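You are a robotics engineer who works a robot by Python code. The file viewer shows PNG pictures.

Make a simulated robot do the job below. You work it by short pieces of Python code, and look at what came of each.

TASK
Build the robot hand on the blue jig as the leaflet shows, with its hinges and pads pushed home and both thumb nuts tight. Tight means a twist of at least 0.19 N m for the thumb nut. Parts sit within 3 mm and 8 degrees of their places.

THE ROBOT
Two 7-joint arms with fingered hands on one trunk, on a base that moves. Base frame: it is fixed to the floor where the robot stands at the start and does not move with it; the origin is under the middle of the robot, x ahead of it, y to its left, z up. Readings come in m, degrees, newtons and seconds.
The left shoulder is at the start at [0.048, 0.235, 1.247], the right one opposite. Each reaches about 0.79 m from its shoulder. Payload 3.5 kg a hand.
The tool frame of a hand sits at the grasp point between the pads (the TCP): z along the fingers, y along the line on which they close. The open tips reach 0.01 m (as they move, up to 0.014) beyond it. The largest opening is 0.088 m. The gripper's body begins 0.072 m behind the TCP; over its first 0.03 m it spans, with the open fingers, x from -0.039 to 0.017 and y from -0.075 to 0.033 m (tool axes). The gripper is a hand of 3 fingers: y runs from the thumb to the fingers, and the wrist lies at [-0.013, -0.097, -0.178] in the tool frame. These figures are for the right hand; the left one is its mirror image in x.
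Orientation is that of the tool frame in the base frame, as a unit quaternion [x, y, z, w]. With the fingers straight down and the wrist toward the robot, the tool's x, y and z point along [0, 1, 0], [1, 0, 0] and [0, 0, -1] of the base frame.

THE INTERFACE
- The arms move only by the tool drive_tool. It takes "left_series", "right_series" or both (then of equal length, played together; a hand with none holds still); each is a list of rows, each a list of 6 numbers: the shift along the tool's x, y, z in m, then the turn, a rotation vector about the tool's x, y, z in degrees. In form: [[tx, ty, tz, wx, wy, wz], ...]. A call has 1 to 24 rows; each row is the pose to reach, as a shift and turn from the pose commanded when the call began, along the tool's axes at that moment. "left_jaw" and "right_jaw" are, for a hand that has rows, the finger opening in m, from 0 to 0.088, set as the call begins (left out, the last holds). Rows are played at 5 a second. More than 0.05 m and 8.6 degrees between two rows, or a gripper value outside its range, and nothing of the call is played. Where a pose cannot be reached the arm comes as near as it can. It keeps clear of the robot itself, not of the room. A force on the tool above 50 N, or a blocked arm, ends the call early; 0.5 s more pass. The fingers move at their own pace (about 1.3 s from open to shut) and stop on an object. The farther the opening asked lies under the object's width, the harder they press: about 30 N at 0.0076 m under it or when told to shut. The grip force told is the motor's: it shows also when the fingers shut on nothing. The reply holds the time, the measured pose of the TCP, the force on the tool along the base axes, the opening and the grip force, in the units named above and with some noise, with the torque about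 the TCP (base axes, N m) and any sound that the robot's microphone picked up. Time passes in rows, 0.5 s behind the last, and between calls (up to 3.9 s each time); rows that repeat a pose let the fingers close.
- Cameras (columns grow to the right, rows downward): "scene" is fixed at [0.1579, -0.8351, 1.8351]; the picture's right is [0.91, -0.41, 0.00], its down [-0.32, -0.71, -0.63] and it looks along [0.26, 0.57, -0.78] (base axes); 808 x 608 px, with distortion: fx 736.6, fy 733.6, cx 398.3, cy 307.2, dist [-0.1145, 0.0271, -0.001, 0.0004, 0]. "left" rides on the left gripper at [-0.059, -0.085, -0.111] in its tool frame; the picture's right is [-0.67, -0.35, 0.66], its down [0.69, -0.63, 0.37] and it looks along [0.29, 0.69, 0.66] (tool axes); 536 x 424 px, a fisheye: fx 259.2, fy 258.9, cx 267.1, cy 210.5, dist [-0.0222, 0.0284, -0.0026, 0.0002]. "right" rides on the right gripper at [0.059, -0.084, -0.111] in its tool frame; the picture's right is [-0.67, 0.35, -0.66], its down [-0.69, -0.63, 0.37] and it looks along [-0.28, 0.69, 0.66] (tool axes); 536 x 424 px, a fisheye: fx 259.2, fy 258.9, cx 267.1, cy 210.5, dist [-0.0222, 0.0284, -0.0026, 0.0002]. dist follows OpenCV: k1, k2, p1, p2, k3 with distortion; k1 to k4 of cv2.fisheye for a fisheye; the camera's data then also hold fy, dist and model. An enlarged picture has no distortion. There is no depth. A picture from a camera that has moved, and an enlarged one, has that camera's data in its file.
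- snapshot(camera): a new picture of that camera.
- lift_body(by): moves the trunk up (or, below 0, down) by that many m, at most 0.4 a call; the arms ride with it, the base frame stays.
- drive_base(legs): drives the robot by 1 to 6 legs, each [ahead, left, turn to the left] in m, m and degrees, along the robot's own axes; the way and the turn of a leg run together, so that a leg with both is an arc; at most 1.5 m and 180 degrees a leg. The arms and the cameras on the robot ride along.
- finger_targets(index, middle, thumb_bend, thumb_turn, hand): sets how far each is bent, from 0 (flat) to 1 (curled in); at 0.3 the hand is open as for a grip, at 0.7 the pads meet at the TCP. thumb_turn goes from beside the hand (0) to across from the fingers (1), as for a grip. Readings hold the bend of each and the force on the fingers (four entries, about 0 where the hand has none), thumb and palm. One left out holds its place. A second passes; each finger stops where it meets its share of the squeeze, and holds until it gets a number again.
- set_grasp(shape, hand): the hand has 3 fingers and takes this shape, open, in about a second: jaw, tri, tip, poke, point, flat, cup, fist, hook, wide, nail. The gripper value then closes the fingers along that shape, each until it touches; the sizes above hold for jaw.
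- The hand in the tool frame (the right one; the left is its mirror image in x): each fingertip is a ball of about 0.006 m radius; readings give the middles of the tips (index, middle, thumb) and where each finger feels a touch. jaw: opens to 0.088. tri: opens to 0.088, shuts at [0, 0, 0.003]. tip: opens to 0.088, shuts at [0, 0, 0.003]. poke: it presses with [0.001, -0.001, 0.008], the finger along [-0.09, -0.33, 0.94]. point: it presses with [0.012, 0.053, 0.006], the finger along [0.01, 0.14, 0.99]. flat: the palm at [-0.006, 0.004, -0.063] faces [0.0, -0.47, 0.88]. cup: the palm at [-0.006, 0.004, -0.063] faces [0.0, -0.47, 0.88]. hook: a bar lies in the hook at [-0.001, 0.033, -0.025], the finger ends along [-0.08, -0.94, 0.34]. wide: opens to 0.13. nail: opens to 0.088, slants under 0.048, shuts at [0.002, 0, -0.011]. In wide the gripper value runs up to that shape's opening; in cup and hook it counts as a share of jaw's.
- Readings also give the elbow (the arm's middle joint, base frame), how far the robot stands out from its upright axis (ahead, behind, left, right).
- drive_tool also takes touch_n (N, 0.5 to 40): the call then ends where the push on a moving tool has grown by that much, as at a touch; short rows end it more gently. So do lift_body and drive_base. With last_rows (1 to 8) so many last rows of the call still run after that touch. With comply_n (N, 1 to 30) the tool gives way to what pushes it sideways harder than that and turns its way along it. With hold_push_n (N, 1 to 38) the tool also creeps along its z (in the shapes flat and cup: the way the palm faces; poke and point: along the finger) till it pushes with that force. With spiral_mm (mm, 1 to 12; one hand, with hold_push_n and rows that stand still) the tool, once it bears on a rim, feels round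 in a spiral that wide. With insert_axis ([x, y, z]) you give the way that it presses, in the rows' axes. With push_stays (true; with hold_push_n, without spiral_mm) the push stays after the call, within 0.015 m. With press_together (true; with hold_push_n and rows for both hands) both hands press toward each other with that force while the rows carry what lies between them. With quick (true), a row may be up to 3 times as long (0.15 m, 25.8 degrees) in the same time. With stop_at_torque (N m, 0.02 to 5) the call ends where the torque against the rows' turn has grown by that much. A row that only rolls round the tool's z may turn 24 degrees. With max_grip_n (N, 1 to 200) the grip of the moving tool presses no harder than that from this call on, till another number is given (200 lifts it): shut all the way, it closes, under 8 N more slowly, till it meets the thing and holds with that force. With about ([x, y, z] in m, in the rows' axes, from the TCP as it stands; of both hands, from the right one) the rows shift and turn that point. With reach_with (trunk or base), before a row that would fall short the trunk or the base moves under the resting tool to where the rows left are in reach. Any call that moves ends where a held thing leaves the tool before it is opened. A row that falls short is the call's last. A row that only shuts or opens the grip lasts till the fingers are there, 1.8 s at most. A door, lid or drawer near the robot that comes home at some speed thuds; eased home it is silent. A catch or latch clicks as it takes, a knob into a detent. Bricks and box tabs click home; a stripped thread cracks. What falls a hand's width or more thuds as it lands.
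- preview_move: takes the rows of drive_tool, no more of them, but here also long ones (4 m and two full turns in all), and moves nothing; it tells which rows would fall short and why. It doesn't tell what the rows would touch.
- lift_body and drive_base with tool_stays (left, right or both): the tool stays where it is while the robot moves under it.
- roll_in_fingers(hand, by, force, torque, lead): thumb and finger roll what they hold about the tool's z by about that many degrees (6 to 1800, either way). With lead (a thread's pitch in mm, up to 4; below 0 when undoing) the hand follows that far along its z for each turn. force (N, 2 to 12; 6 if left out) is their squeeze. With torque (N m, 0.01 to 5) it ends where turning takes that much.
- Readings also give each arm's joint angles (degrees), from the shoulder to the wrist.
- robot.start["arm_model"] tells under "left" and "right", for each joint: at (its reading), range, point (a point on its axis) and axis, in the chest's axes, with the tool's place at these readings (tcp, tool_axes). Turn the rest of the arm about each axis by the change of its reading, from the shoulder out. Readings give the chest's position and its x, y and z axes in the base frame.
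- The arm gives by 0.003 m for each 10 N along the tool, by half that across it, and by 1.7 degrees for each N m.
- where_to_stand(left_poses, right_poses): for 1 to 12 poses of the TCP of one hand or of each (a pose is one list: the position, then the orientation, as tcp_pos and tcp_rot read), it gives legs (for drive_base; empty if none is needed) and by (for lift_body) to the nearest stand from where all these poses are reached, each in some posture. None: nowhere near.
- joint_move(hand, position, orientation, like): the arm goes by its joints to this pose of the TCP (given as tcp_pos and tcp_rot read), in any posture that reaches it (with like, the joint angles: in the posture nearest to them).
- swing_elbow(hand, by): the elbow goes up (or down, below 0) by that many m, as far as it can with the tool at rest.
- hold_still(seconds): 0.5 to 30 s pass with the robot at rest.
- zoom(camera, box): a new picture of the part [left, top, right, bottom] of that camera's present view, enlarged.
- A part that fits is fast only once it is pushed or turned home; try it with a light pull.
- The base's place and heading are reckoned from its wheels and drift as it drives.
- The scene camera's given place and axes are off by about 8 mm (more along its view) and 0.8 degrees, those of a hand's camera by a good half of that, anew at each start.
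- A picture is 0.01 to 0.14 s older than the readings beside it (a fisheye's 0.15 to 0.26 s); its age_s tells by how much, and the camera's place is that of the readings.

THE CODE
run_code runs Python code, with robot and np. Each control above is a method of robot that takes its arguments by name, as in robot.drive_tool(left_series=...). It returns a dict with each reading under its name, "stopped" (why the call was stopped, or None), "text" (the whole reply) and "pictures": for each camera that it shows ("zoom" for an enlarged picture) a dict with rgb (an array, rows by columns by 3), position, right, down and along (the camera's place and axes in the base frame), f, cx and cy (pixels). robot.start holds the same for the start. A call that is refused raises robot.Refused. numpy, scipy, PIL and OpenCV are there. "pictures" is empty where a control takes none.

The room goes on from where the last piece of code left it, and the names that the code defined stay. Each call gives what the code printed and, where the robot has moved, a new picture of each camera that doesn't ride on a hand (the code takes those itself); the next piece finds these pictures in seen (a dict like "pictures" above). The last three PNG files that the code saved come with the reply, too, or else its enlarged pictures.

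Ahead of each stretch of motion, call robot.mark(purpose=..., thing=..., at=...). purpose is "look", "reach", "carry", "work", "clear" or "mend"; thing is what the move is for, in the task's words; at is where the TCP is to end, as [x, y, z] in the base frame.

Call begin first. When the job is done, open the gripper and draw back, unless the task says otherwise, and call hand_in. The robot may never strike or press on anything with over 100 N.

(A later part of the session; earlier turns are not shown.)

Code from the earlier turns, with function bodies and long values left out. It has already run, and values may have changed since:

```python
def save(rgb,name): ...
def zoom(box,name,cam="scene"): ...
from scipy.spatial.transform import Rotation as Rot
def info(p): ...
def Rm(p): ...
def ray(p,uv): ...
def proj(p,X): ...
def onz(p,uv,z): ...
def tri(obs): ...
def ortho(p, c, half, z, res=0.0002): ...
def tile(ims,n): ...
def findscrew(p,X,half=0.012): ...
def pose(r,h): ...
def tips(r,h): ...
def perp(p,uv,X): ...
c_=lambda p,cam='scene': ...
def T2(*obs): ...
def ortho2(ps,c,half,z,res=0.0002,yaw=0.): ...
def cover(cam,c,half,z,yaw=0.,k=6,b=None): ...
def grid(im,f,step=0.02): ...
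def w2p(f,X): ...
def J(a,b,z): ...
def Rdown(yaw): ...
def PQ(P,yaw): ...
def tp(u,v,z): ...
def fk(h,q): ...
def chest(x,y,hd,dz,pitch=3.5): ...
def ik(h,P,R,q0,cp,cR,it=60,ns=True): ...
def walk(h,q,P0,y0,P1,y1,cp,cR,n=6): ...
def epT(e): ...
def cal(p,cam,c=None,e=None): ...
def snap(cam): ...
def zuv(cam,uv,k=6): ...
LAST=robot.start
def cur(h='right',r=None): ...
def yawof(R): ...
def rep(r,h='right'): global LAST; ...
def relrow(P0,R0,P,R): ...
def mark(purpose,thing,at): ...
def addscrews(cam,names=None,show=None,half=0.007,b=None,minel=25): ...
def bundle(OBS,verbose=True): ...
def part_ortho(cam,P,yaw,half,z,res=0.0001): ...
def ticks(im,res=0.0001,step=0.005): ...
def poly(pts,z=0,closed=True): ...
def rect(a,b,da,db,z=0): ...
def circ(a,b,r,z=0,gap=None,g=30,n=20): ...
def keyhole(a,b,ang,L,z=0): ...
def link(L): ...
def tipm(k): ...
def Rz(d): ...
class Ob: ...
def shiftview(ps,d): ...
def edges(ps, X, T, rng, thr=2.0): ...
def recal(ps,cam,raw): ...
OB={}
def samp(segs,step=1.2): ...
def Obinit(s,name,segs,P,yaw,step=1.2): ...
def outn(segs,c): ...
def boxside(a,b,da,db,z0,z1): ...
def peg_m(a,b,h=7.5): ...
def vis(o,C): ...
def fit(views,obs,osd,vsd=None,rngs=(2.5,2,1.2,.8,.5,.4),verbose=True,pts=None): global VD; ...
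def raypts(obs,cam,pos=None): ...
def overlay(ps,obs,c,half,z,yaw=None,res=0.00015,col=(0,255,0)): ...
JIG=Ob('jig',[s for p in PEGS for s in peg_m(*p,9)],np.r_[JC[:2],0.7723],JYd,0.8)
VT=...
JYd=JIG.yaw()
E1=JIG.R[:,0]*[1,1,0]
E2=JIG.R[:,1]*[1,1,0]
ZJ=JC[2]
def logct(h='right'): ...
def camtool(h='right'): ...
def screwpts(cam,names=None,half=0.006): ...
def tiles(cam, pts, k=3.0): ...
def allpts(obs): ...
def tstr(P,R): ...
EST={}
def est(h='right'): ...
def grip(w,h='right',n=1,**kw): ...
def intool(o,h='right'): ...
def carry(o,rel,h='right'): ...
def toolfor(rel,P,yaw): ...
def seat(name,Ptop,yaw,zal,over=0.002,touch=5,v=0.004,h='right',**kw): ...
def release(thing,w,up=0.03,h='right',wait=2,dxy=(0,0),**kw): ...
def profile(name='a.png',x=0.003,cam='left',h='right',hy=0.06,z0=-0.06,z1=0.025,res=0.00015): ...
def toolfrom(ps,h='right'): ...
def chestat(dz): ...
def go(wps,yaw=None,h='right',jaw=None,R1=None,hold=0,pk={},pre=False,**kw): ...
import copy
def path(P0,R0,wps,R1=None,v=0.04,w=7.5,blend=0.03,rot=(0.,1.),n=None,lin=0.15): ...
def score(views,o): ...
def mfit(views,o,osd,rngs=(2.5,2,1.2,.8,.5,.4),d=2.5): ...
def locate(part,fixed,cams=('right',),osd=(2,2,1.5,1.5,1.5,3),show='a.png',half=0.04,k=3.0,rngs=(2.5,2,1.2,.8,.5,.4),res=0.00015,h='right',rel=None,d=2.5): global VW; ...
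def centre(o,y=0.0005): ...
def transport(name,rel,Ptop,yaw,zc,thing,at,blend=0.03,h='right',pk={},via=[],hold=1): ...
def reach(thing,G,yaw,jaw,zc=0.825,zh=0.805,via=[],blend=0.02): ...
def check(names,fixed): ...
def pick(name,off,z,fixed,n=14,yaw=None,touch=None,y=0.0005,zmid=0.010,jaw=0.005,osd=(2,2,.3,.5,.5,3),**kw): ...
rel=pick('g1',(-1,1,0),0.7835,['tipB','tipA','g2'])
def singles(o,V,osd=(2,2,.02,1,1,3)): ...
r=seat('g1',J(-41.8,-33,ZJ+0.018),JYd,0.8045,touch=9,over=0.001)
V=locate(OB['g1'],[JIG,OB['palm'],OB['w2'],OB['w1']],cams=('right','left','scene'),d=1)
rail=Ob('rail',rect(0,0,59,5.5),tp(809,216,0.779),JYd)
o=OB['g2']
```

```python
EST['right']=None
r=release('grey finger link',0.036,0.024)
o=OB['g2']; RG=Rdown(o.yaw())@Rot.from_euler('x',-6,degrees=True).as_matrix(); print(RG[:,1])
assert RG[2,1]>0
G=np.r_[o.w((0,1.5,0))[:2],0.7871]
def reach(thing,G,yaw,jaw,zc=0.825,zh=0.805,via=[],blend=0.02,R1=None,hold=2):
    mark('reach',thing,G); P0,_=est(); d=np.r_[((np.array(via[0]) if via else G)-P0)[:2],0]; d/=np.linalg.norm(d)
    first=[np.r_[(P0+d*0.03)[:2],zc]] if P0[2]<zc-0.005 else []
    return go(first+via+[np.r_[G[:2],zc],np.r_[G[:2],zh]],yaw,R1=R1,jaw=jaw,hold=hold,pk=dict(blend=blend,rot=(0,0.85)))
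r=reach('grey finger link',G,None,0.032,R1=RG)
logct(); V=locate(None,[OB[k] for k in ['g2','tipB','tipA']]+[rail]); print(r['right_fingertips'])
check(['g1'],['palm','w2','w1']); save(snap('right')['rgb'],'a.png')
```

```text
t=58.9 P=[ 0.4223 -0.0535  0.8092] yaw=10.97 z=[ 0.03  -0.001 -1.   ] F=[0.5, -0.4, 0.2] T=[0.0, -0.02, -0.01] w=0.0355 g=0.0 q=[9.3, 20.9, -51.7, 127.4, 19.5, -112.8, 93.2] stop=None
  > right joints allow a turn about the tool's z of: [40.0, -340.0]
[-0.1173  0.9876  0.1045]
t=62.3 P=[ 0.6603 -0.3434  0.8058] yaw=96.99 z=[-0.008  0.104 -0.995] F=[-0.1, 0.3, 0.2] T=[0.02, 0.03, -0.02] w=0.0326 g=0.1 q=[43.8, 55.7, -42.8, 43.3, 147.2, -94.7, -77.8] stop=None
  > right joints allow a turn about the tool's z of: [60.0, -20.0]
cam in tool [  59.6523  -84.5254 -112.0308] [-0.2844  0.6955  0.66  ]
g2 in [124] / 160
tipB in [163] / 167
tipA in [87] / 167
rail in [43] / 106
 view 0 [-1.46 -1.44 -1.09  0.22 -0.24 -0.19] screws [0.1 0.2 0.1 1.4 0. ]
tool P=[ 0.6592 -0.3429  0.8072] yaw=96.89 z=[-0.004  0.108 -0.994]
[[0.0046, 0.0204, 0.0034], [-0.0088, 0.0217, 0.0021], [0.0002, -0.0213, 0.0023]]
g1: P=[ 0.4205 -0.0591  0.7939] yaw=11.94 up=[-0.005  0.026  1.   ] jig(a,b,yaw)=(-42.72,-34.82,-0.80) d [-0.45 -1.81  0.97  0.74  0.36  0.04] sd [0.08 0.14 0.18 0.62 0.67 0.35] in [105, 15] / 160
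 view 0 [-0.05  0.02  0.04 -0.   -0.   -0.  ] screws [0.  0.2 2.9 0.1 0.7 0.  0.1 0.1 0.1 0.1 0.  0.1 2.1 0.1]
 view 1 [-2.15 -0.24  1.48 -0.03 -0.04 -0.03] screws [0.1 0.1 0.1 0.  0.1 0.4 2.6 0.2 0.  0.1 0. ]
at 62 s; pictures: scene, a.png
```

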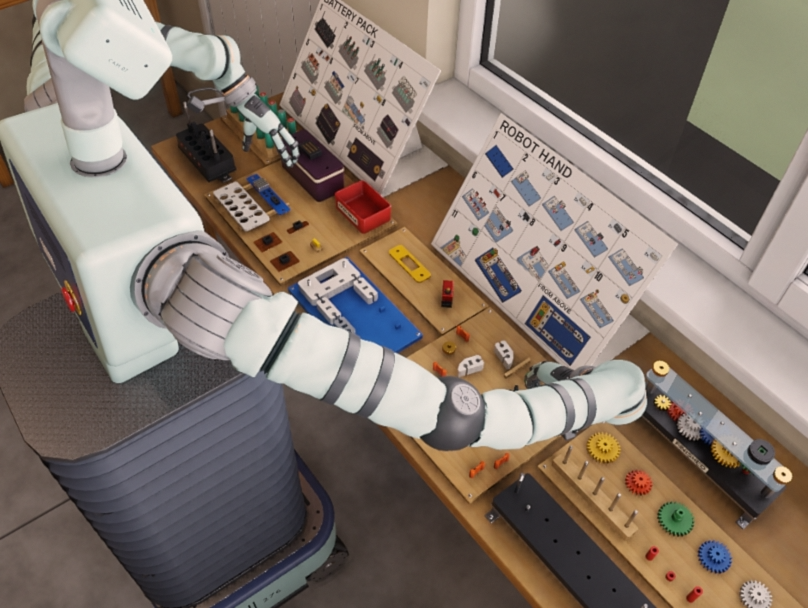

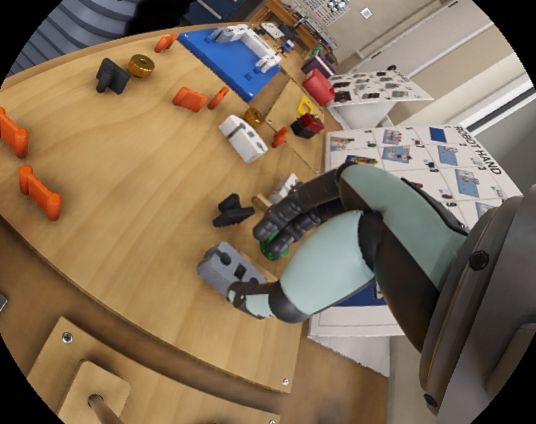

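```python
def nominal(n,a,b,yaw=0,z=None): OB[n].P=J(a,b,ZJ+0.0182 if z is None else z); OB[n].R=Rz(JYd+yaw)
nominal('g1',-41.8,-33); check(['g1'],['palm','w2','w1'])
o=OB['g2']; G=np.r_[o.w((-0.8,1.5,0))[:2],0.7873]
r=go([G+[0,0,0.010],G],R1=RG,pk=dict(v=0.005,blend=0.004),touch_n=2,hold=1); print(r['right_finger forces'],r.get('right_touch'))
V=locate(None,[OB[k] for k in ['g2','tipB','tipA']]+[rail]); P,R=est(); T=P+np.array(LAST['right_fingertips'])@R.T; print((T-o.P)@o.R*1000)
```

```text
g1: P=[ 0.4213 -0.0568  0.7909] yaw=12.76 up=[0.005 0.001 1.   ] jig(a,b,yaw)=(-41.46,-32.77,0.03) d [ 0.28  0.3  -0.08 -0.08  0.29  0.03] sd [0.05 0.07 0.08 0.28 0.49 0.2 ] in [124, 151] / 160
 view 0 [ 0.01  0.02  0.1   0.    0.01 -0.  ] screws [0.  0.2 2.9 0.  0.7 0.1 0.2 0.1 0.1 0.  0.1 0.1 1.9 3.8 0. ]
 view 1 [-2.16 -0.23  1.52 -0.03 -0.04 -0.03] screws [0.2 0.1 0.1 0.  0.1 0.4 2.6 0.2 0.  0.1 0. ]
t=63.9 P=[ 0.6612 -0.3448  0.7866] yaw=96.97 z=[-0.014  0.097 -0.995] F=[-0.7, -0.5, -0.1] T=[0.0, 0.01, -0.01] w=0.0326 g=0.1 q=[44.2, 51.2, -38.9, 36.4, 143.1, -97.3, -79.7] stop=None
  > right joints allow a turn about the tool's z of: [60.0, -10.0]
[0.0, 0.0, 0.1, 0.1, 0.0, 0.1] None
g2 in [134] / 160
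tipB in [162] / 167
tipA in [103] / 167
rail in [20] / 106
 view 0 [-0.64 -1.21  1.47  0.03 -0.03 -0.09] screws [0.1 0.1]
tool P=[ 0.66   -0.3439  0.7877] yaw=96.86 z=[-0.015  0.098 -0.995]
[[ 19.4386   6.4511  -1.7607]
 [ 20.6275  -6.9512  -0.3807]
 [-22.1574   1.986   -4.8103]]
at 64 s; pictures: scene, 1330_zoom.png, 1332_zoom.png, 1333_zoom.png
```

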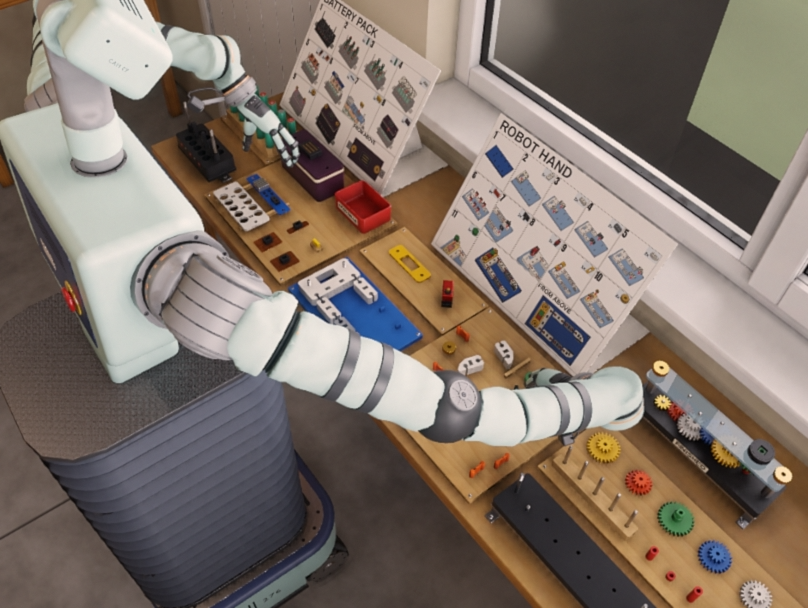

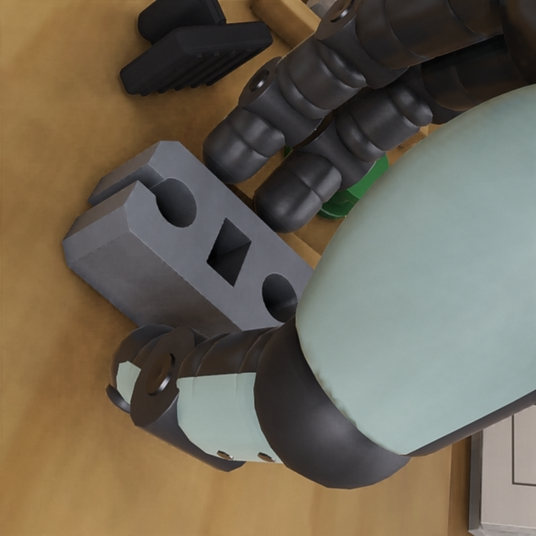

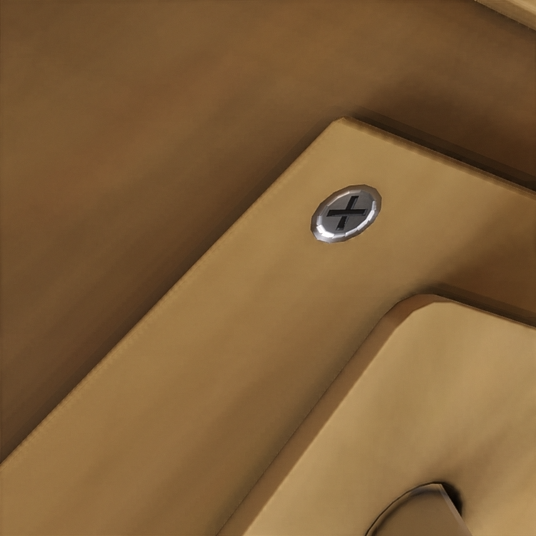

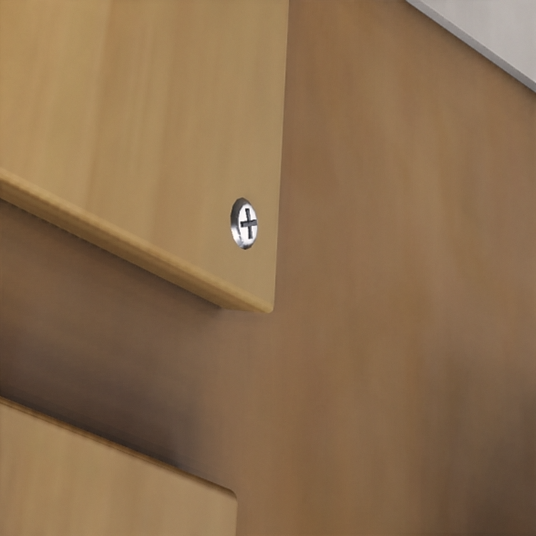

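```python
P,R=est(); r=go([P-[0,0,0.0017]],pk=dict(n=1),touch_n=2); print(r['right_finger forces'],r.get('right_touch'))
r=grip(0.005,max_grip_n=14); print(r.get('right_touch'))
V=locate(o,[OB[k] for k in ['tipB','tipA']],osd=(2,2,.5,1.5,1.5,3),show='b.png'); rel=intool(o); print(rel)
P,R=est(); print((P+np.array(r['right_touch'])@R.T-o.P)@o.R*1000)
```

```text
t=64.8 P=[ 0.6616 -0.3449  0.7866] yaw=96.97 z=[-0.014  0.097 -0.995] F=[0.1, -0.3, 0.6] T=[-0.01, -0.01, -0.02] w=0.0328 g=0.0 q=[44.4, 51.1, -38.8, 36.0, 143.1, -97.4, -79.8] stop=stopped in row 1 (right hand): the force on the tool changed by as much as was asked; the commanded pose now lies on the row's line, as far along as the tool got
  > right joints allow a turn about the tool's z of: [60.0, -10.0]
  > stopped in row 1 (right hand): the force on the tool changed by as much as was asked; the commanded pose now lies on the row's line, as far along as the tool got
[0.0, 1.1, 0.1, 0.0, 0.0, 0.0] [None, [-0.0073, 0.0207, 0.0103], None]
t=66.2 P=[ 0.6615 -0.3448  0.7863] yaw=96.97 z=[-0.014  0.097 -0.995] F=[0.0, 1.0, -0.6] T=[0.02, -0.01, 0.0] w=0.0194 g=14.2 q=[44.3, 51.1, -38.9, 36.1, 143.1, -97.3, -79.8] stop=None
  > right joints allow a turn about the tool's z of: [60.0, -10.0]
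  tips [[0.0049, 0.0147, 0.0036], [-0.0092, 0.0145, 0.0027], [0.0005, -0.0143, 0.0026]] ff [7.5, 4.5, 0.0, 0.0, 12.0, 0.0]
[[0.0065, 0.0115, 0.001], [-0.0088, 0.0111, 0.0031], [0.0002, -0.0115, 0.0015]]
tipB in [162] / 167
tipA in [122] / 167
 view 0 [-0.4  -0.89  0.56  0.02 -0.04 -0.09] screws [0.  0.1]
tool P=[ 0.6607 -0.3436  0.7864] yaw=96.86 z=[-0.014  0.097 -0.995]
g2: P=[ 0.6617 -0.3436  0.788 ] yaw=95.45 up=[ 0.006 -0.012  1.   ] jig(a,b,yaw)=(129.87,-365.50,82.72) d [ 0.01  0.01 -0.02  0.14  0.03 -0.07] sd [0.19 0.42 0.43 0.59 0.76 0.75] in [113] / 160
(array([-0.0011,  0.0001, -0.0016]), array([[-0.0247,  0.9997, -0.0018],
       [ 0.996 ,  0.0247,  0.0854],
       [ 0.0854,  0.0003, -0.9963]]))
[[ 11.4278   7.8629  -1.6633]
 [ 11.5863  -7.4417  -3.7618]
 [-11.283    0.9958  -4.1134]]
at 66 s; pictures: scene, b.png
```

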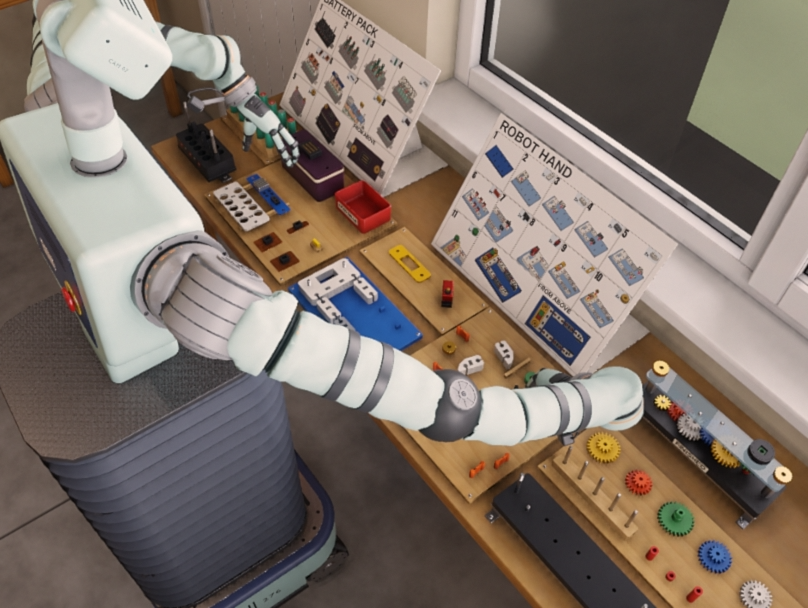

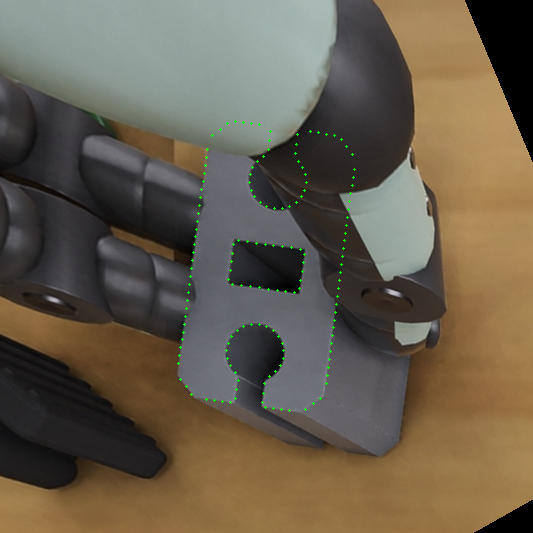

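```python
r=transport('g2',rel,J(42,-33,0.809),JYd,0.826,'grey finger link',J(42,-33,ZJ+0.016),blend=0.02,hold=2); print(r.get('right_touch'))
def agree(o,V):
    out=[]
    for v in V:
        c=copy.copy(o); fit([v],[c],[(2,2,.02,.3,.3,1)],rngs=(2,1.5,1.2,.8,.5,.4),verbose=False); out.append(np.r_[(c.P-o.P)@E1*1000,(c.P-o.P)@E2*1000,score([v],c)])
    print('per view da,db,score',np.array(out).round(2).tolist())
V=locate(o,[JIG,OB['palm'],OB['w2'],OB['w1'],OB['g1']],cams=('right','left','scene'),rel=rel); print(intool(o)); agree(o,V)
```

```text
t=70.3 P=[ 0.5038 -0.0375  0.8074] yaw=14.25 z=[ 0.085  0.018 -0.996] F=[-0.1, -0.3, -0.6] T=[-0.03, 0.03, -0.03] w=0.0183 g=14.0 q=[19.4, 22.8, -46.8, 116.6, 22.5, -100.0, 85.9] stop=None
  > right joints allow a turn about the tool's z of: [50.0, -320.0]
[[0.0051, 0.0112, 0.0025], [-0.0096, 0.01, 0.0031], [-0.0005, -0.0116, 0.0019]]
jig in [103, 84, 72] / 1056
palm in [379, 415, 68] / 431
w2 in [177, 169, 7] / 180
w1 in [175, 170, 22] / 180
g1 in [152, 152, 5] / 160
 view 0 [-1.25  0.81  0.83  0.02  0.03 -0.1 ] screws [0.  0.5 0.1 2.5 0.2 1.8]
 view 1 [-0.24  0.2   1.09 -0.08 -0.01 -0.05] screws [0.1 0.2 0.  0.1 0.2 0.3 3.4 0.3 2.6 0.1 0.1]
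 view 2 [-0.04  0.04 -0.   -0.   -0.   -0.  ] screws [0.  0.1 0.1 0.  0.  0.1 1.3 0.  0.1 0.1 0.  0.1 0.1 0.  0.1]
tool P=[ 0.5043 -0.037   0.8084] yaw=14.14 z=[ 0.084  0.02  -0.996]
g2: P=[ 0.5042 -0.0388  0.8094] yaw=13.91 up=[-0.005 -0.003  1.   ] jig(a,b,yaw)=(43.34,-33.52,1.18) d [ 0.   -0.   -0.    0.02 -0.03  0.01] sd [0.06 0.06 0.07 0.27 0.38 0.22] in [106, 130, 114] / 160
(array([-0.0017, -0.0005, -0.001 ]), array([[-0.004 ,  1.    , -0.0021],
       [ 0.9967,  0.0042,  0.0813],
       [ 0.0813, -0.0018, -0.9967]]))
per view da,db,score [[0.04, -0.06, 104.68], [-0.01, 0.11, 126.84], [-0.01, 0.04, 109.97]]
at 70 s; pictures: scene, a.png
```

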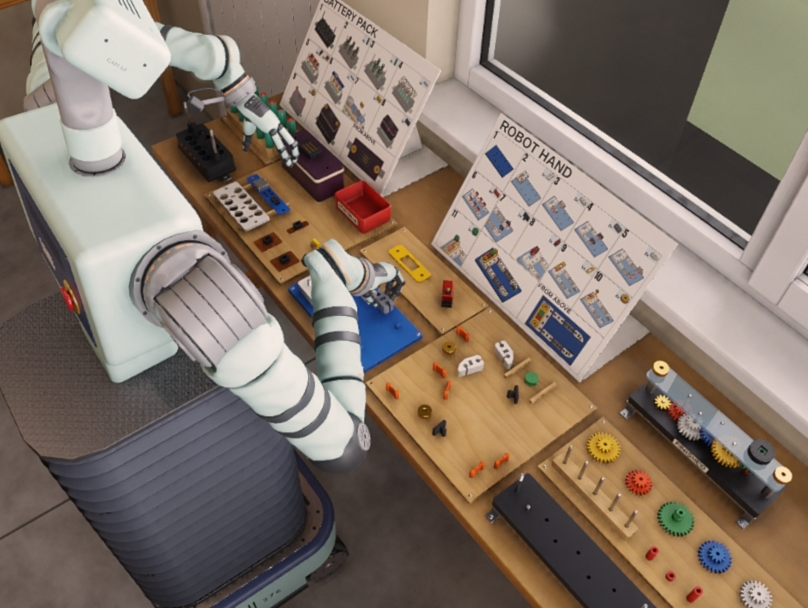

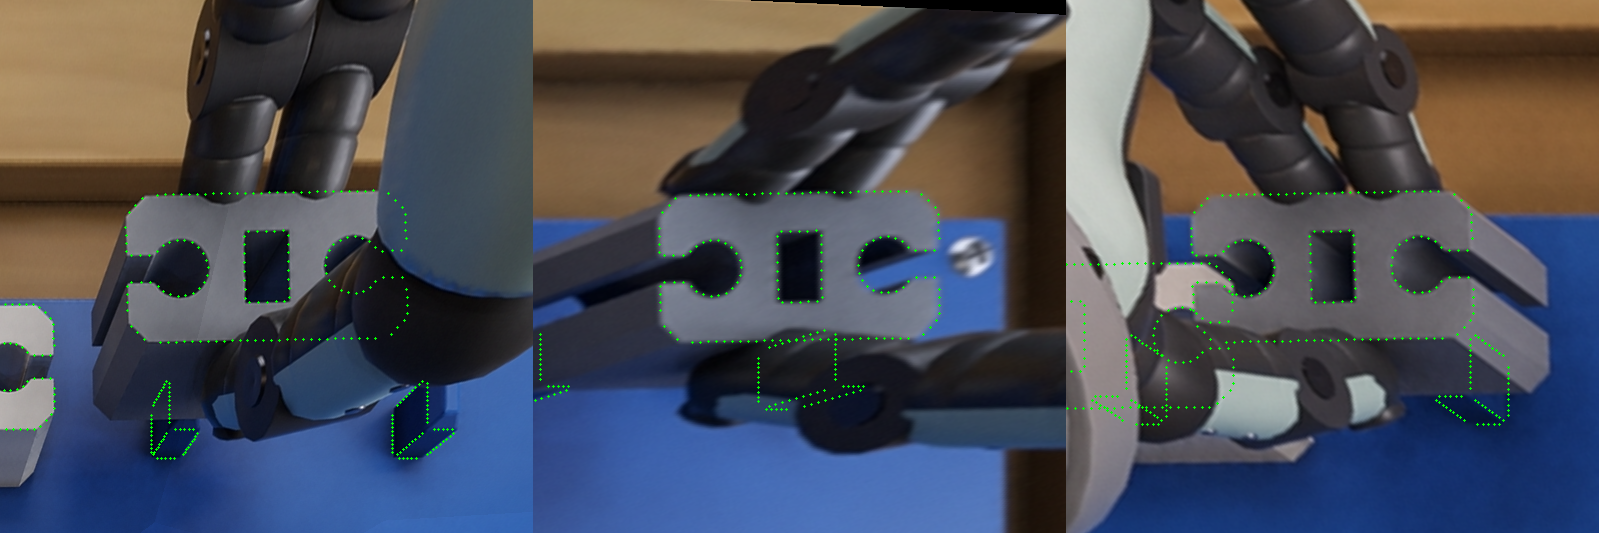

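```python
def seat(name,Ptop,yaw,zal,over=0.001,touch=9,v=0.004,h='right',hold=1,**kw):
    rel=intool(OB[name],h); Pt,Rt=toolfor(rel,Ptop,yaw); P0,R0=est(h)
    Pa=Pt+[0,0,zal-Ptop[2]]; Pe=Pt-[0,0,over]; rows=[]
    na=max(1,int(np.ceil(np.linalg.norm(Pa-P0)/0.004))); rv=Rot.from_matrix(R0.T@Rt).as_rotvec()
    for t in np.arange(1,na+1)/na: rows.append(relrow(P0,R0,P0+(Pa-P0)*np.array([min(1,1.5*t)]*2+[t]),R0@Rot.from_rotvec(rv*min(1,1.5*t)).as_matrix()))
    n=int(np.ceil((Pa[2]-Pe[2])/v))
    for t in np.arange(1,n+1)/n: rows.append(relrow(P0,R0,Pa+(Pe-Pa)*t,Rt))
    rows+=[rows[-1]]*hold
    r=robot.drive_tool(**{h+'_series':rows},touch_n=touch,**kw); EST[h]=None; rep(r,h); carry(OB[name],rel,h); print('planned tool',Pt); return r
r=seat('g2',J(41.9,-33,ZJ+0.018),JYd,0.8045)
nominal('g2',41.9,-33); V=locate(OB['g2'],[JIG,OB['palm'],OB['w2'],OB['w1'],OB['g1']],cams=('right','left','scene'),d=1.5)
assert abs(OB['g2'].P[2]-ZJ-0.018)<0.002
r=release('grey finger link',0.034,0.022)
o=OB['tipA']; G=np.r_[o.w((-1,8,0))[:2],0.783]
r=reach('fingertip',G,o.yaw(),0.034)
logct(); V=locate(None,[OB[k] for k in ['tipB','tipA']]+[rail])
nominal('g2',41.9,-33); check(['g2'],['palm','w2','w1','g1']);
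```

```text
t=72.0 P=[ 0.5028 -0.0382  0.7878] yaw=12.84 z=[ 0.076  0.019 -0.997] F=[-0.4, 1.0, 1.9] T=[0.01, 0.02, -0.02] w=0.018 g=13.7 q=[18.6, 22.4, -47.9, 113.7, 19.7, -97.2, 87.0] stop=None
  > right joints allow a turn about the tool's z of: [50.0, -320.0]
planned tool [ 0.5028 -0.0368  0.7898]
jig in [58, 59, 98] / 1056
palm in [373, 418, 69] / 431
w2 in [177, 162, 2] / 180
w1 in [162, 165, 10] / 180
g1 in [143, 142, 5] / 160
 view 0 [-1.97 -0.11  0.53 -0.03 -0.02 -0.16] screws [0.1 0.3 0.  0.1]
 view 1 [-0.24  0.19  1.09 -0.06 -0.02 -0.03] screws [0.1 0.1 0.  0.1 0.2 0.5 3.  0.3 3.6 0.  0. ]
 view 2 [-0.07  0.03  0.01 -0.   -0.   -0.  ] screws [0.1 0.2 0.1 0.  3.6 0.  0.1 0.1 0.1 0.1 0.1 0.1 0.1 0.1 0.  0.1]
tool P=[ 0.5026 -0.0373  0.7902] yaw=12.73 z=[ 0.078  0.018 -0.997]
g2: P=[ 0.5023 -0.039   0.7913] yaw=12.29 up=[-0.001 -0.001  1.   ] jig(a,b,yaw)=(41.52,-33.31,-0.44) d [-0. -0.  0. -0. -0. -0.] sd [0.06 0.06 0.07 0.26 0.39 0.22] in [105, 112, 116] / 160
t=74.0 P=[ 0.5024 -0.0367  0.8109] yaw=12.84 z=[ 0.077  0.02  -0.997] F=[0.6, -1.4, 0.4] T=[0.02, 0.0, 0.0] w=0.0338 g=0.0 q=[19.1, 21.8, -46.2, 116.9, 22.9, -102.2, 87.0] stop=None
  > right joints allow a turn about the tool's z of: [40.0, -320.0]
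t=76.5 P=[ 0.6616 -0.2143  0.8045] yaw=1.71 z=[-0.003 -0.003 -1.   ] F=[0.0, 0.0, 0.7] T=[0.0, 0.01, -0.02] w=0.0338 g=0.0 q=[24.2, 40.1, -25.9, 97.9, 41.5, -82.0, 70.1] stop=None
  > right joints allow a turn about the tool's z of: [120.0, -140.0]
cam in tool [  58.824   -85.4788 -110.5197] [-0.2877  0.6953  0.6587]
tipB in [167] / 167
tipA in [124] / 167
rail in [77] / 106
 view 0 [-0.39  0.62  0.82  0.08  0.05 -0.02] screws [0.  0.  0.1 0.  0.2]
tool P=[ 0.662  -0.2146  0.8055] yaw=1.58 z=[-0.002 -0.003 -1.   ]
g2: P=[ 0.5027 -0.0388  0.791 ] yaw=12.29 up=[0.001 0.003 1.   ] jig(a,b,yaw)=(41.88,-33.16,-0.44) d [ 0.02 -0.16  0.04 -0.16  0.06 -0.44] sd [0.05 0.07 0.07 0.24 0.35 0.2 ] in [157, 151] / 160
 view 0 [-0.03  0.03  0.02 -0.   -0.   -0.  ] screws [0.  0.2 0.1 0.  0.6 0.  0.1 0.1 0.1 3.  0.1 2.3 0.1 0.1 0.1]
 view 1 [-0.76  0.43  1.73 -0.02 -0.15  0.05] screws [0.1 0.  0.1 0.1 0.2 0.4 0.3 0.1 0. ]
at 77 s; pictures: scene, a.png
```

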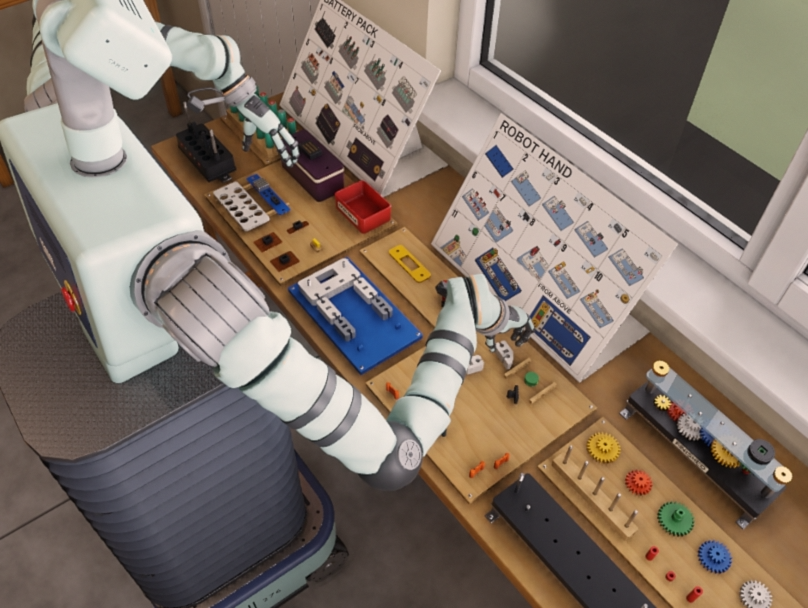

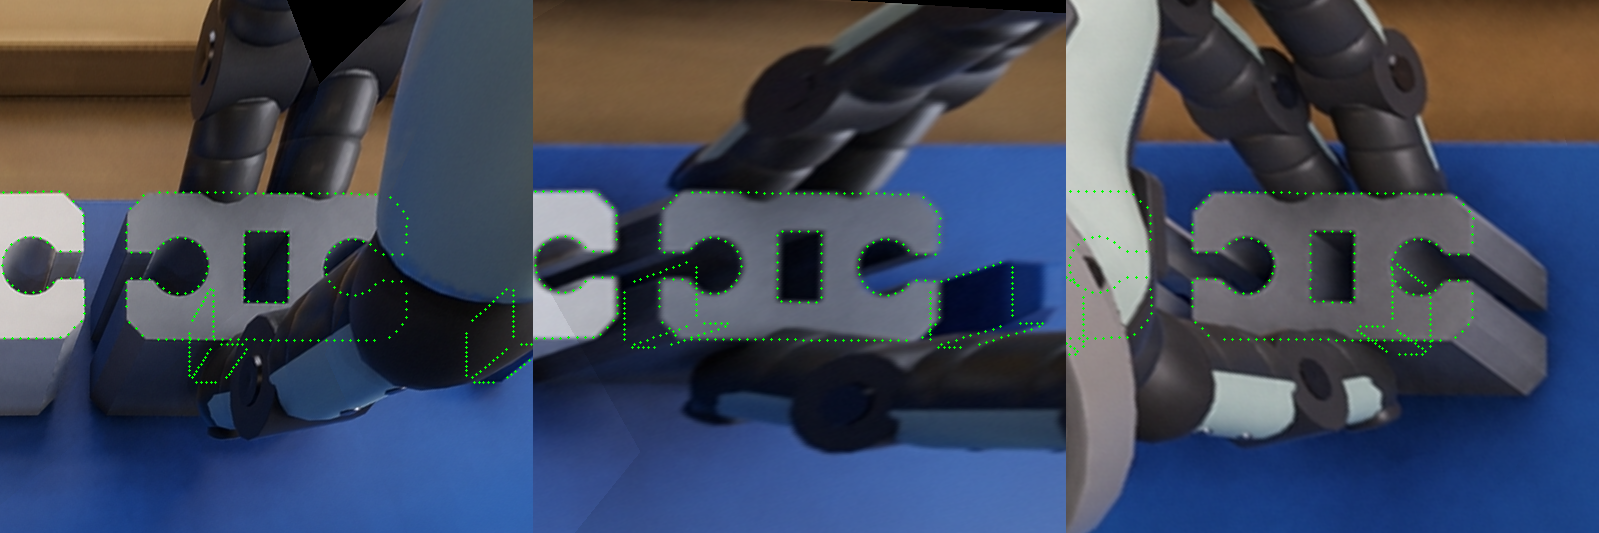

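```python
rel=pick('tipA',(-0.5,7.5,0),0.7835,['tipB'])
assert LAST['right_grip_force']>10 and 0.015<LAST['right_width']<0.023
r=transport('tipA',rel,J(42,-82,0.809),JYd,0.823,'fingertip',J(42,-74,ZJ+0.013),blend=0.02,hold=2)
o=OB['tipA']; V=locate(o,[JIG]+[OB[k] for k in ['palm','w2','w1','g1','g2']],cams=('right','left','scene'),rel=rel); print(intool(o)); agree(o,V)
```

```text
t=77.7 P=[ 0.6616 -0.215   0.782 ] yaw=2.20 z=[-0.006 -0.003 -1.   ] F=[0.0, 0.7, 0.0] T=[0.0, 0.0, 0.0] w=0.0338 g=0.0 q=[23.8, 39.0, -27.3, 94.5, 38.7, -77.5, 68.4] stop=None
  > right joints allow a turn about the tool's z of: [120.0, -130.0]
t=78.8 P=[ 0.6618 -0.215   0.782 ] yaw=2.20 z=[-0.006 -0.003 -1.   ] F=[-0.3, 0.7, 0.2] T=[0.01, -0.04, 0.0] w=0.0194 g=14.3 q=[23.8, 39.0, -27.3, 94.5, 38.8, -77.4, 68.4] stop=None
  > right joints allow a turn about the tool's z of: [120.0, -130.0]
  tips [[0.0051, 0.0135, 0.0034], [-0.0087, 0.0144, 0.003], [0.0002, -0.0146, 0.0023]] ff [8.2, 4.5, 0.1, 0.1, 12.9, 0.0]
  touch [[0.0047, 0.0103, 0.0031], [-0.0085, 0.0098, 0.0028], [-0.0003, -0.0125, 0.0028]]
tipB in [152] / 167
 view 0 [-2.26  0.07  1.62  0.03 -0.01 -0.13] screws [0.  0.1 0.  0. ]
tool P=[ 0.6621 -0.2135  0.7835] yaw=2.08 z=[-0.003 -0.003 -1.   ]
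tipA: P=[ 0.6612 -0.2213  0.7879] yaw=1.12 up=[-0.001  0.001  1.   ] jig(a,b,yaw)=(156.32,-246.09,-11.62) d [-0.03  0.01  0.02 -0.04 -0.02 -0.08] sd [0.25 0.16 0.28 0.44 0.41 0.6 ] in [92] / 167
[-7.768  -1.1938 -4.4209] 0.9587169658551058
t=81.2 P=[ 0.5124 -0.0786  0.8011] yaw=13.49 z=[ 0.003 -0.002 -1.   ] F=[0.5, -0.1, 0.3] T=[-0.02, -0.01, -0.02] w=0.0176 g=13.8 q=[17.4, 27.5, -41.2, 118.1, 30.8, -99.9, 82.2] stop=None
  > right joints allow a turn about the tool's z of: [50.0, -310.0]
jig in [58, 69, 40] / 1056
palm in [306, 421, 208] / 431
w2 in [142, 169, 103] / 180
w1 in [171, 160, 12] / 180
g1 in [151, 147, 7] / 160
g2 in [160, 130, 25] / 160
 view 0 [ 0.13  0.72  0.96 -0.06 -0.    0.02] screws [0.1 0.8 0.  0.1 4.7]
 view 1 [-0.47  0.37  1.96 -0.03 -0.09  0.06] screws [0.1 0.  0.1 0.1 0.4 0.1 0.1]
 view 2 [-0.04  0.01  0.06 -0.    0.   -0.  ] screws [0.  0.1 0.1 0.  0.1 0.1 0.1 0.1 0.1 0.  0.1 0.1 0.1]
tool P=[ 0.5123 -0.0786  0.8023] yaw=13.50 z=[ 0.002 -0.003 -1.   ]
tipA: P=[ 0.5124 -0.0865  0.8072] yaw=10.79 up=[0.005 0.004 1.   ] jig(a,b,yaw)=(40.83,-81.84,-1.95) d [-0.   -0.    0.01 -0.03  0.08 -0.04] sd [0.06 0.06 0.07 0.23 0.38 0.24] in [93, 112, 128] / 167
(array([-0.0077, -0.0018, -0.0049]), array([[-0.0473,  0.9989, -0.0008],
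       [ 0.9989,  0.0473,  0.0074],
       [ 0.0074, -0.0004, -1.    ]]))
per view da,db,score [[0.05, 0.07, 90.93], [0.25, 0.07, 137.0], [-0.05, -0.03, 130.57]]
at 81 s; pictures: scene, b.png, a.png
```

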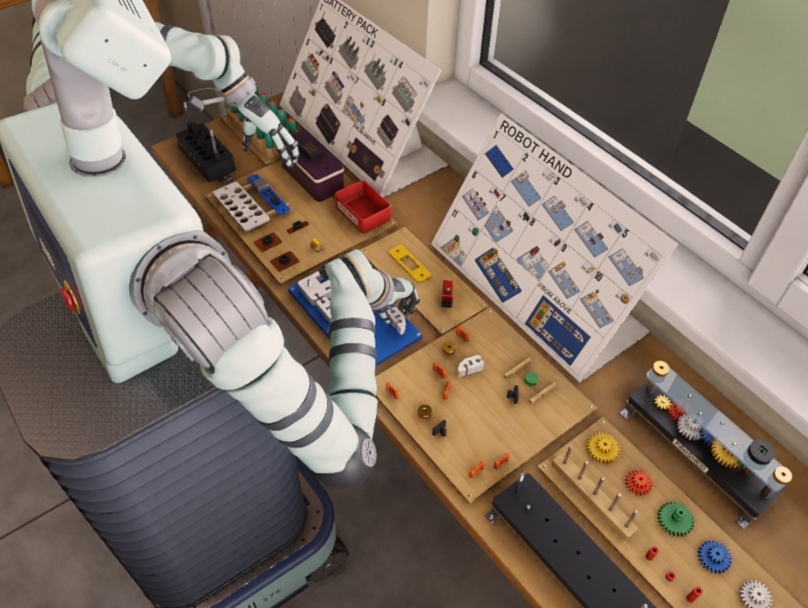

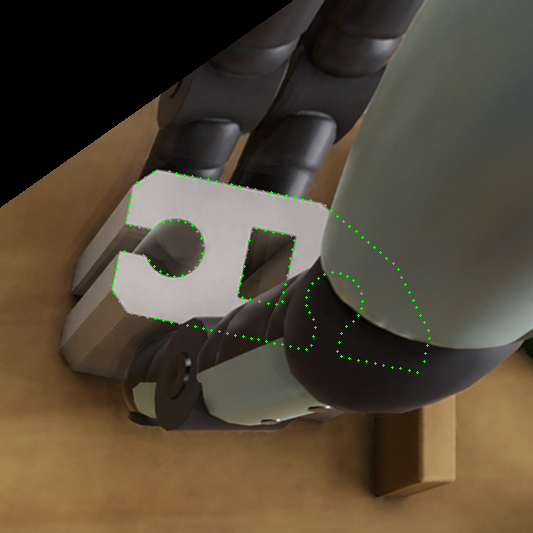

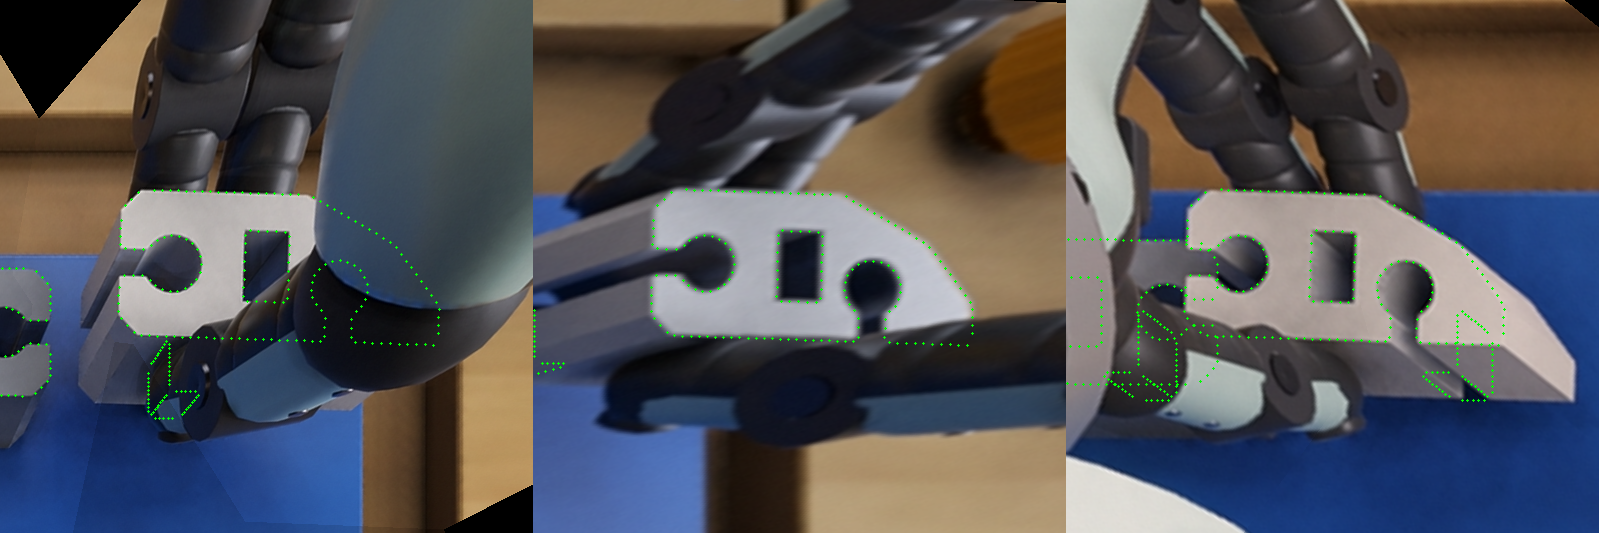

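```python
r=seat('tipA',J(41.9,-82,ZJ+0.018),JYd,0.8042)
nominal('tipA',41.9,-82); V=locate(OB['tipA'],[JIG]+[OB[k] for k in ['palm','w2','w1','g1','g2']],cams=('right','left','scene'),d=1.5)
assert abs(OB['tipA'].P[2]-ZJ-0.018)<0.002
r=release('fingertip',0.034,0.022)
def prev(seq,h='right'):
    P0,R0=est(h); rows=[]; Pp,yp=P0,yawof(R0)
    for P,y in seq:
        n=max(1,int(np.ceil(abs(y-yp)/40)))
        for t in np.arange(1,n+1)/n: rows.append(relrow(P0,R0,Pp+(P-Pp)*t,Rdown(yp+(y-yp)*t)))
        Pp,yp=P,y
    print(len(rows),robot.preview_move(**{h+'_series':rows})['text'])
o=OB['tipB']; G=o.w((0,7,-5)); U=np.array([0,0,0.04]); D=J(-42,-75,0.786)
prev([(G+U,-94.8),(G,-94.8),(G+U,-94.8),(D+U,12.7),(D,12.7)])
prev([(G+U,85.2),(G,85.2),(G+U,85.2),(D+U,192.7),(D,192.7)])
```

```text
t=82.6 P=[ 0.5131 -0.0781  0.7849] yaw=15.36 z=[ 0.002  0.003 -1.   ] F=[-0.7, -1.1, 0.8] T=[0.01, 0.03, -0.03] w=0.0175 g=13.9 q=[17.4, 28.9, -42.8, 115.7, 28.7, -93.8, 80.1] stop=None
  > right joints allow a turn about the tool's z of: [60.0, -300.0]
planned tool [ 0.5132 -0.0786  0.7859]
jig in [84, 43, 37] / 1056
palm in [307, 424, 255] / 431
w2 in [123, 167, 137] / 180
w1 in [173, 168, 20] / 180
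g1 in [144, 147, 14] / 160
g2 in [151, 153, 9] / 160
 view 0 [-0.38 -0.23  2.26 -0.07 -0.03 -0.06] screws [3.1 0.2 0.9 0.  4.1]
 view 1 [-0.82  0.44  1.94 -0.02 -0.11  0.07] screws [0.1 0.1 4.2 0.  0.1 0.4 0.1 0.7 0.1]
 view 2 [-0.03  0.02  0.06 -0.    0.   -0.  ] screws [0.  0.2 0.1 0.  0.6 0.  0.2 0.1 0.1 0.1 0.  0.1 0.1 0.1]
tool P=[ 0.5135 -0.0783  0.7882] yaw=15.34 z=[ 0.005  0.002 -1.   ]
tipA: P=[ 0.5144 -0.087   0.7926] yaw=12.45 up=[0.002 0.004 1.   ] jig(a,b,yaw)=(42.73,-82.78,-0.28) d [-0.01 -0.01  0.01 -0.04  0.02 -0.03] sd [0.08 0.08 0.08 0.25 0.44 0.36] in [53, 133, 30] / 167
t=84.8 P=[ 0.5131 -0.0784  0.8078] yaw=15.36 z=[ 0.005  0.004 -1.   ] F=[-0.8, -0.2, 0.2] T=[-0.01, 0.02, 0.0] w=0.0337 g=0.1 q=[18.1, 28.9, -41.3, 119.0, 32.2, -99.0, 81.2] stop=None
  > right joints allow a turn about the tool's z of: [60.0, -300.0]
9 every row is in reach
right fingertips at the last pose, as now bent (base frame): [[0.453, -0.09, 0.783], [0.456, -0.103, 0.782], [0.409, -0.105, 0.784]]
8 every row is in reach
right fingertips at the last pose, as now bent (base frame): [[0.411, -0.11, 0.783], [0.408, -0.096, 0.782], [0.455, -0.094, 0.784]]
at 85 s; pictures: scene, a.png
```

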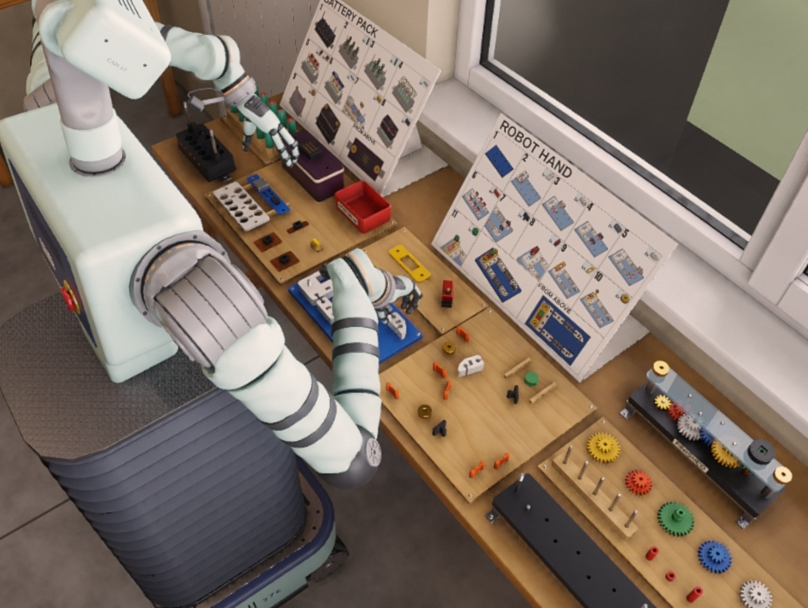

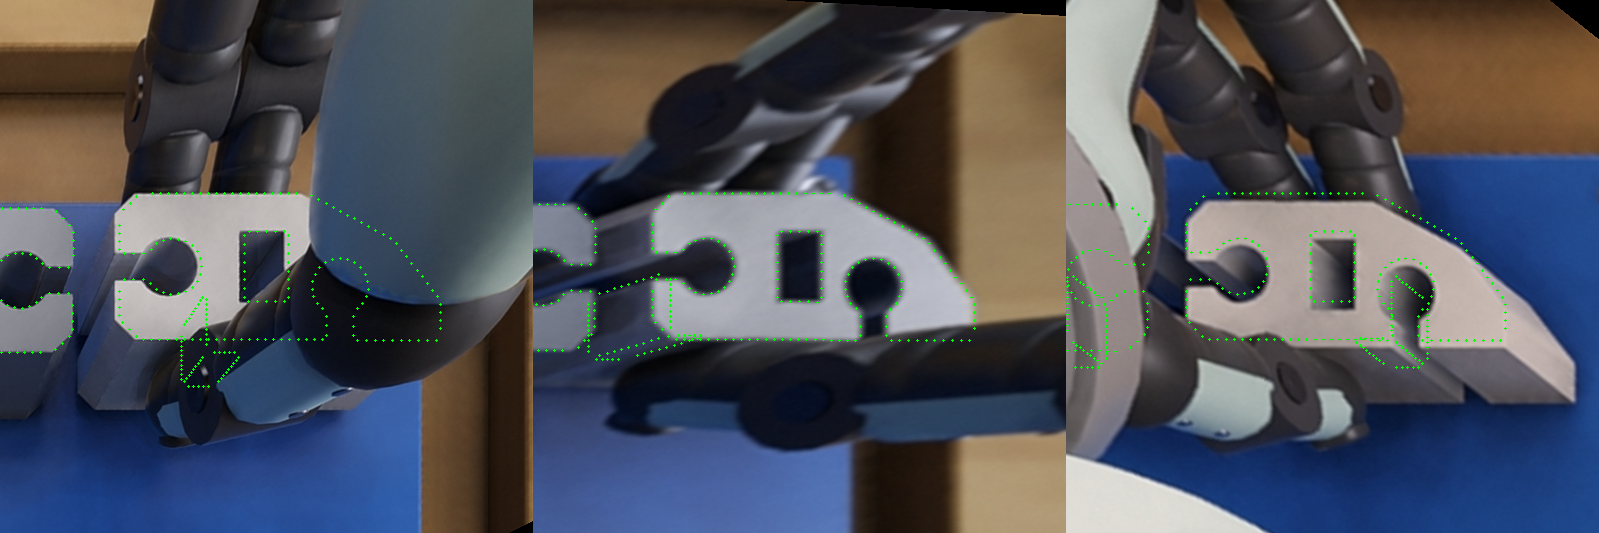

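```python
o=OB['tipB']; G=np.r_[o.w((-0.5,7.5,0))[:2],0.783]
r=reach('fingertip',G,o.yaw(),0.034,zc=0.82); print(r['right_elbow'])
logct(); V=locate(None,[OB['tipB'],rail])
nominal('tipA',41.9,-82); check(['tipA'],['palm','w2','w1','g1','g2']); save(snap('right')['rgb'],'a.png')
```

```text
t=88.9 P=[ 0.6023 -0.2178  0.8059] yaw=-94.61 z=[ 0.004 -0.004 -1.   ] F=[0.0, -0.3, -0.6] T=[-0.04, -0.01, -0.01] w=0.0337 g=0.1 q=[30.6, -3.2, 3.8, 83.0, 28.1, -159.1, 167.9] stop=None
  > right joints allow a turn about the tool's z of: [20.0, -150.0]
[0.3279, -0.2131, 0.927]
cam in tool [  57.9878  -84.5766 -110.4847] [-0.2831  0.6943  0.6616]
tipB in [123] / 167
rail in [98] / 106
 view 0 [ 0.99  0.78  0.32 -0.07  0.01 -0.09] screws [0.  0.1 0.1 0.1]
tool P=[ 0.6018 -0.2187  0.8062] yaw=-94.52 z=[ 0.004 -0.004 -1.   ]
tipA: P=[ 0.5139 -0.0863  0.791 ] yaw=12.38 up=[-0.003  0.006  1.   ] jig(a,b,yaw)=(42.39,-81.98,-0.36) d [ 0.47  0.13 -0.04 -0.32 -0.19 -0.36] sd [0.07 0.13 0.1  0.32 0.47 0.29] in [36, 136] / 167
 view 0 [-0.06  0.03  0.07 -0.   -0.    0.  ] screws [0.1 0.1 0.1 0.  0.6 0.1 0.1 0.1 0.1 0.9 0.1 0.  0.1 0.1 0.  0.1]
 view 1 [-1.93 -0.39  0.53 -0.1   0.01 -0.05] screws [0.1 0.  0.1 0.2 0.4 0.2 0.1 0.1 0.2]
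at 89 s; pictures: scene, a.png
```

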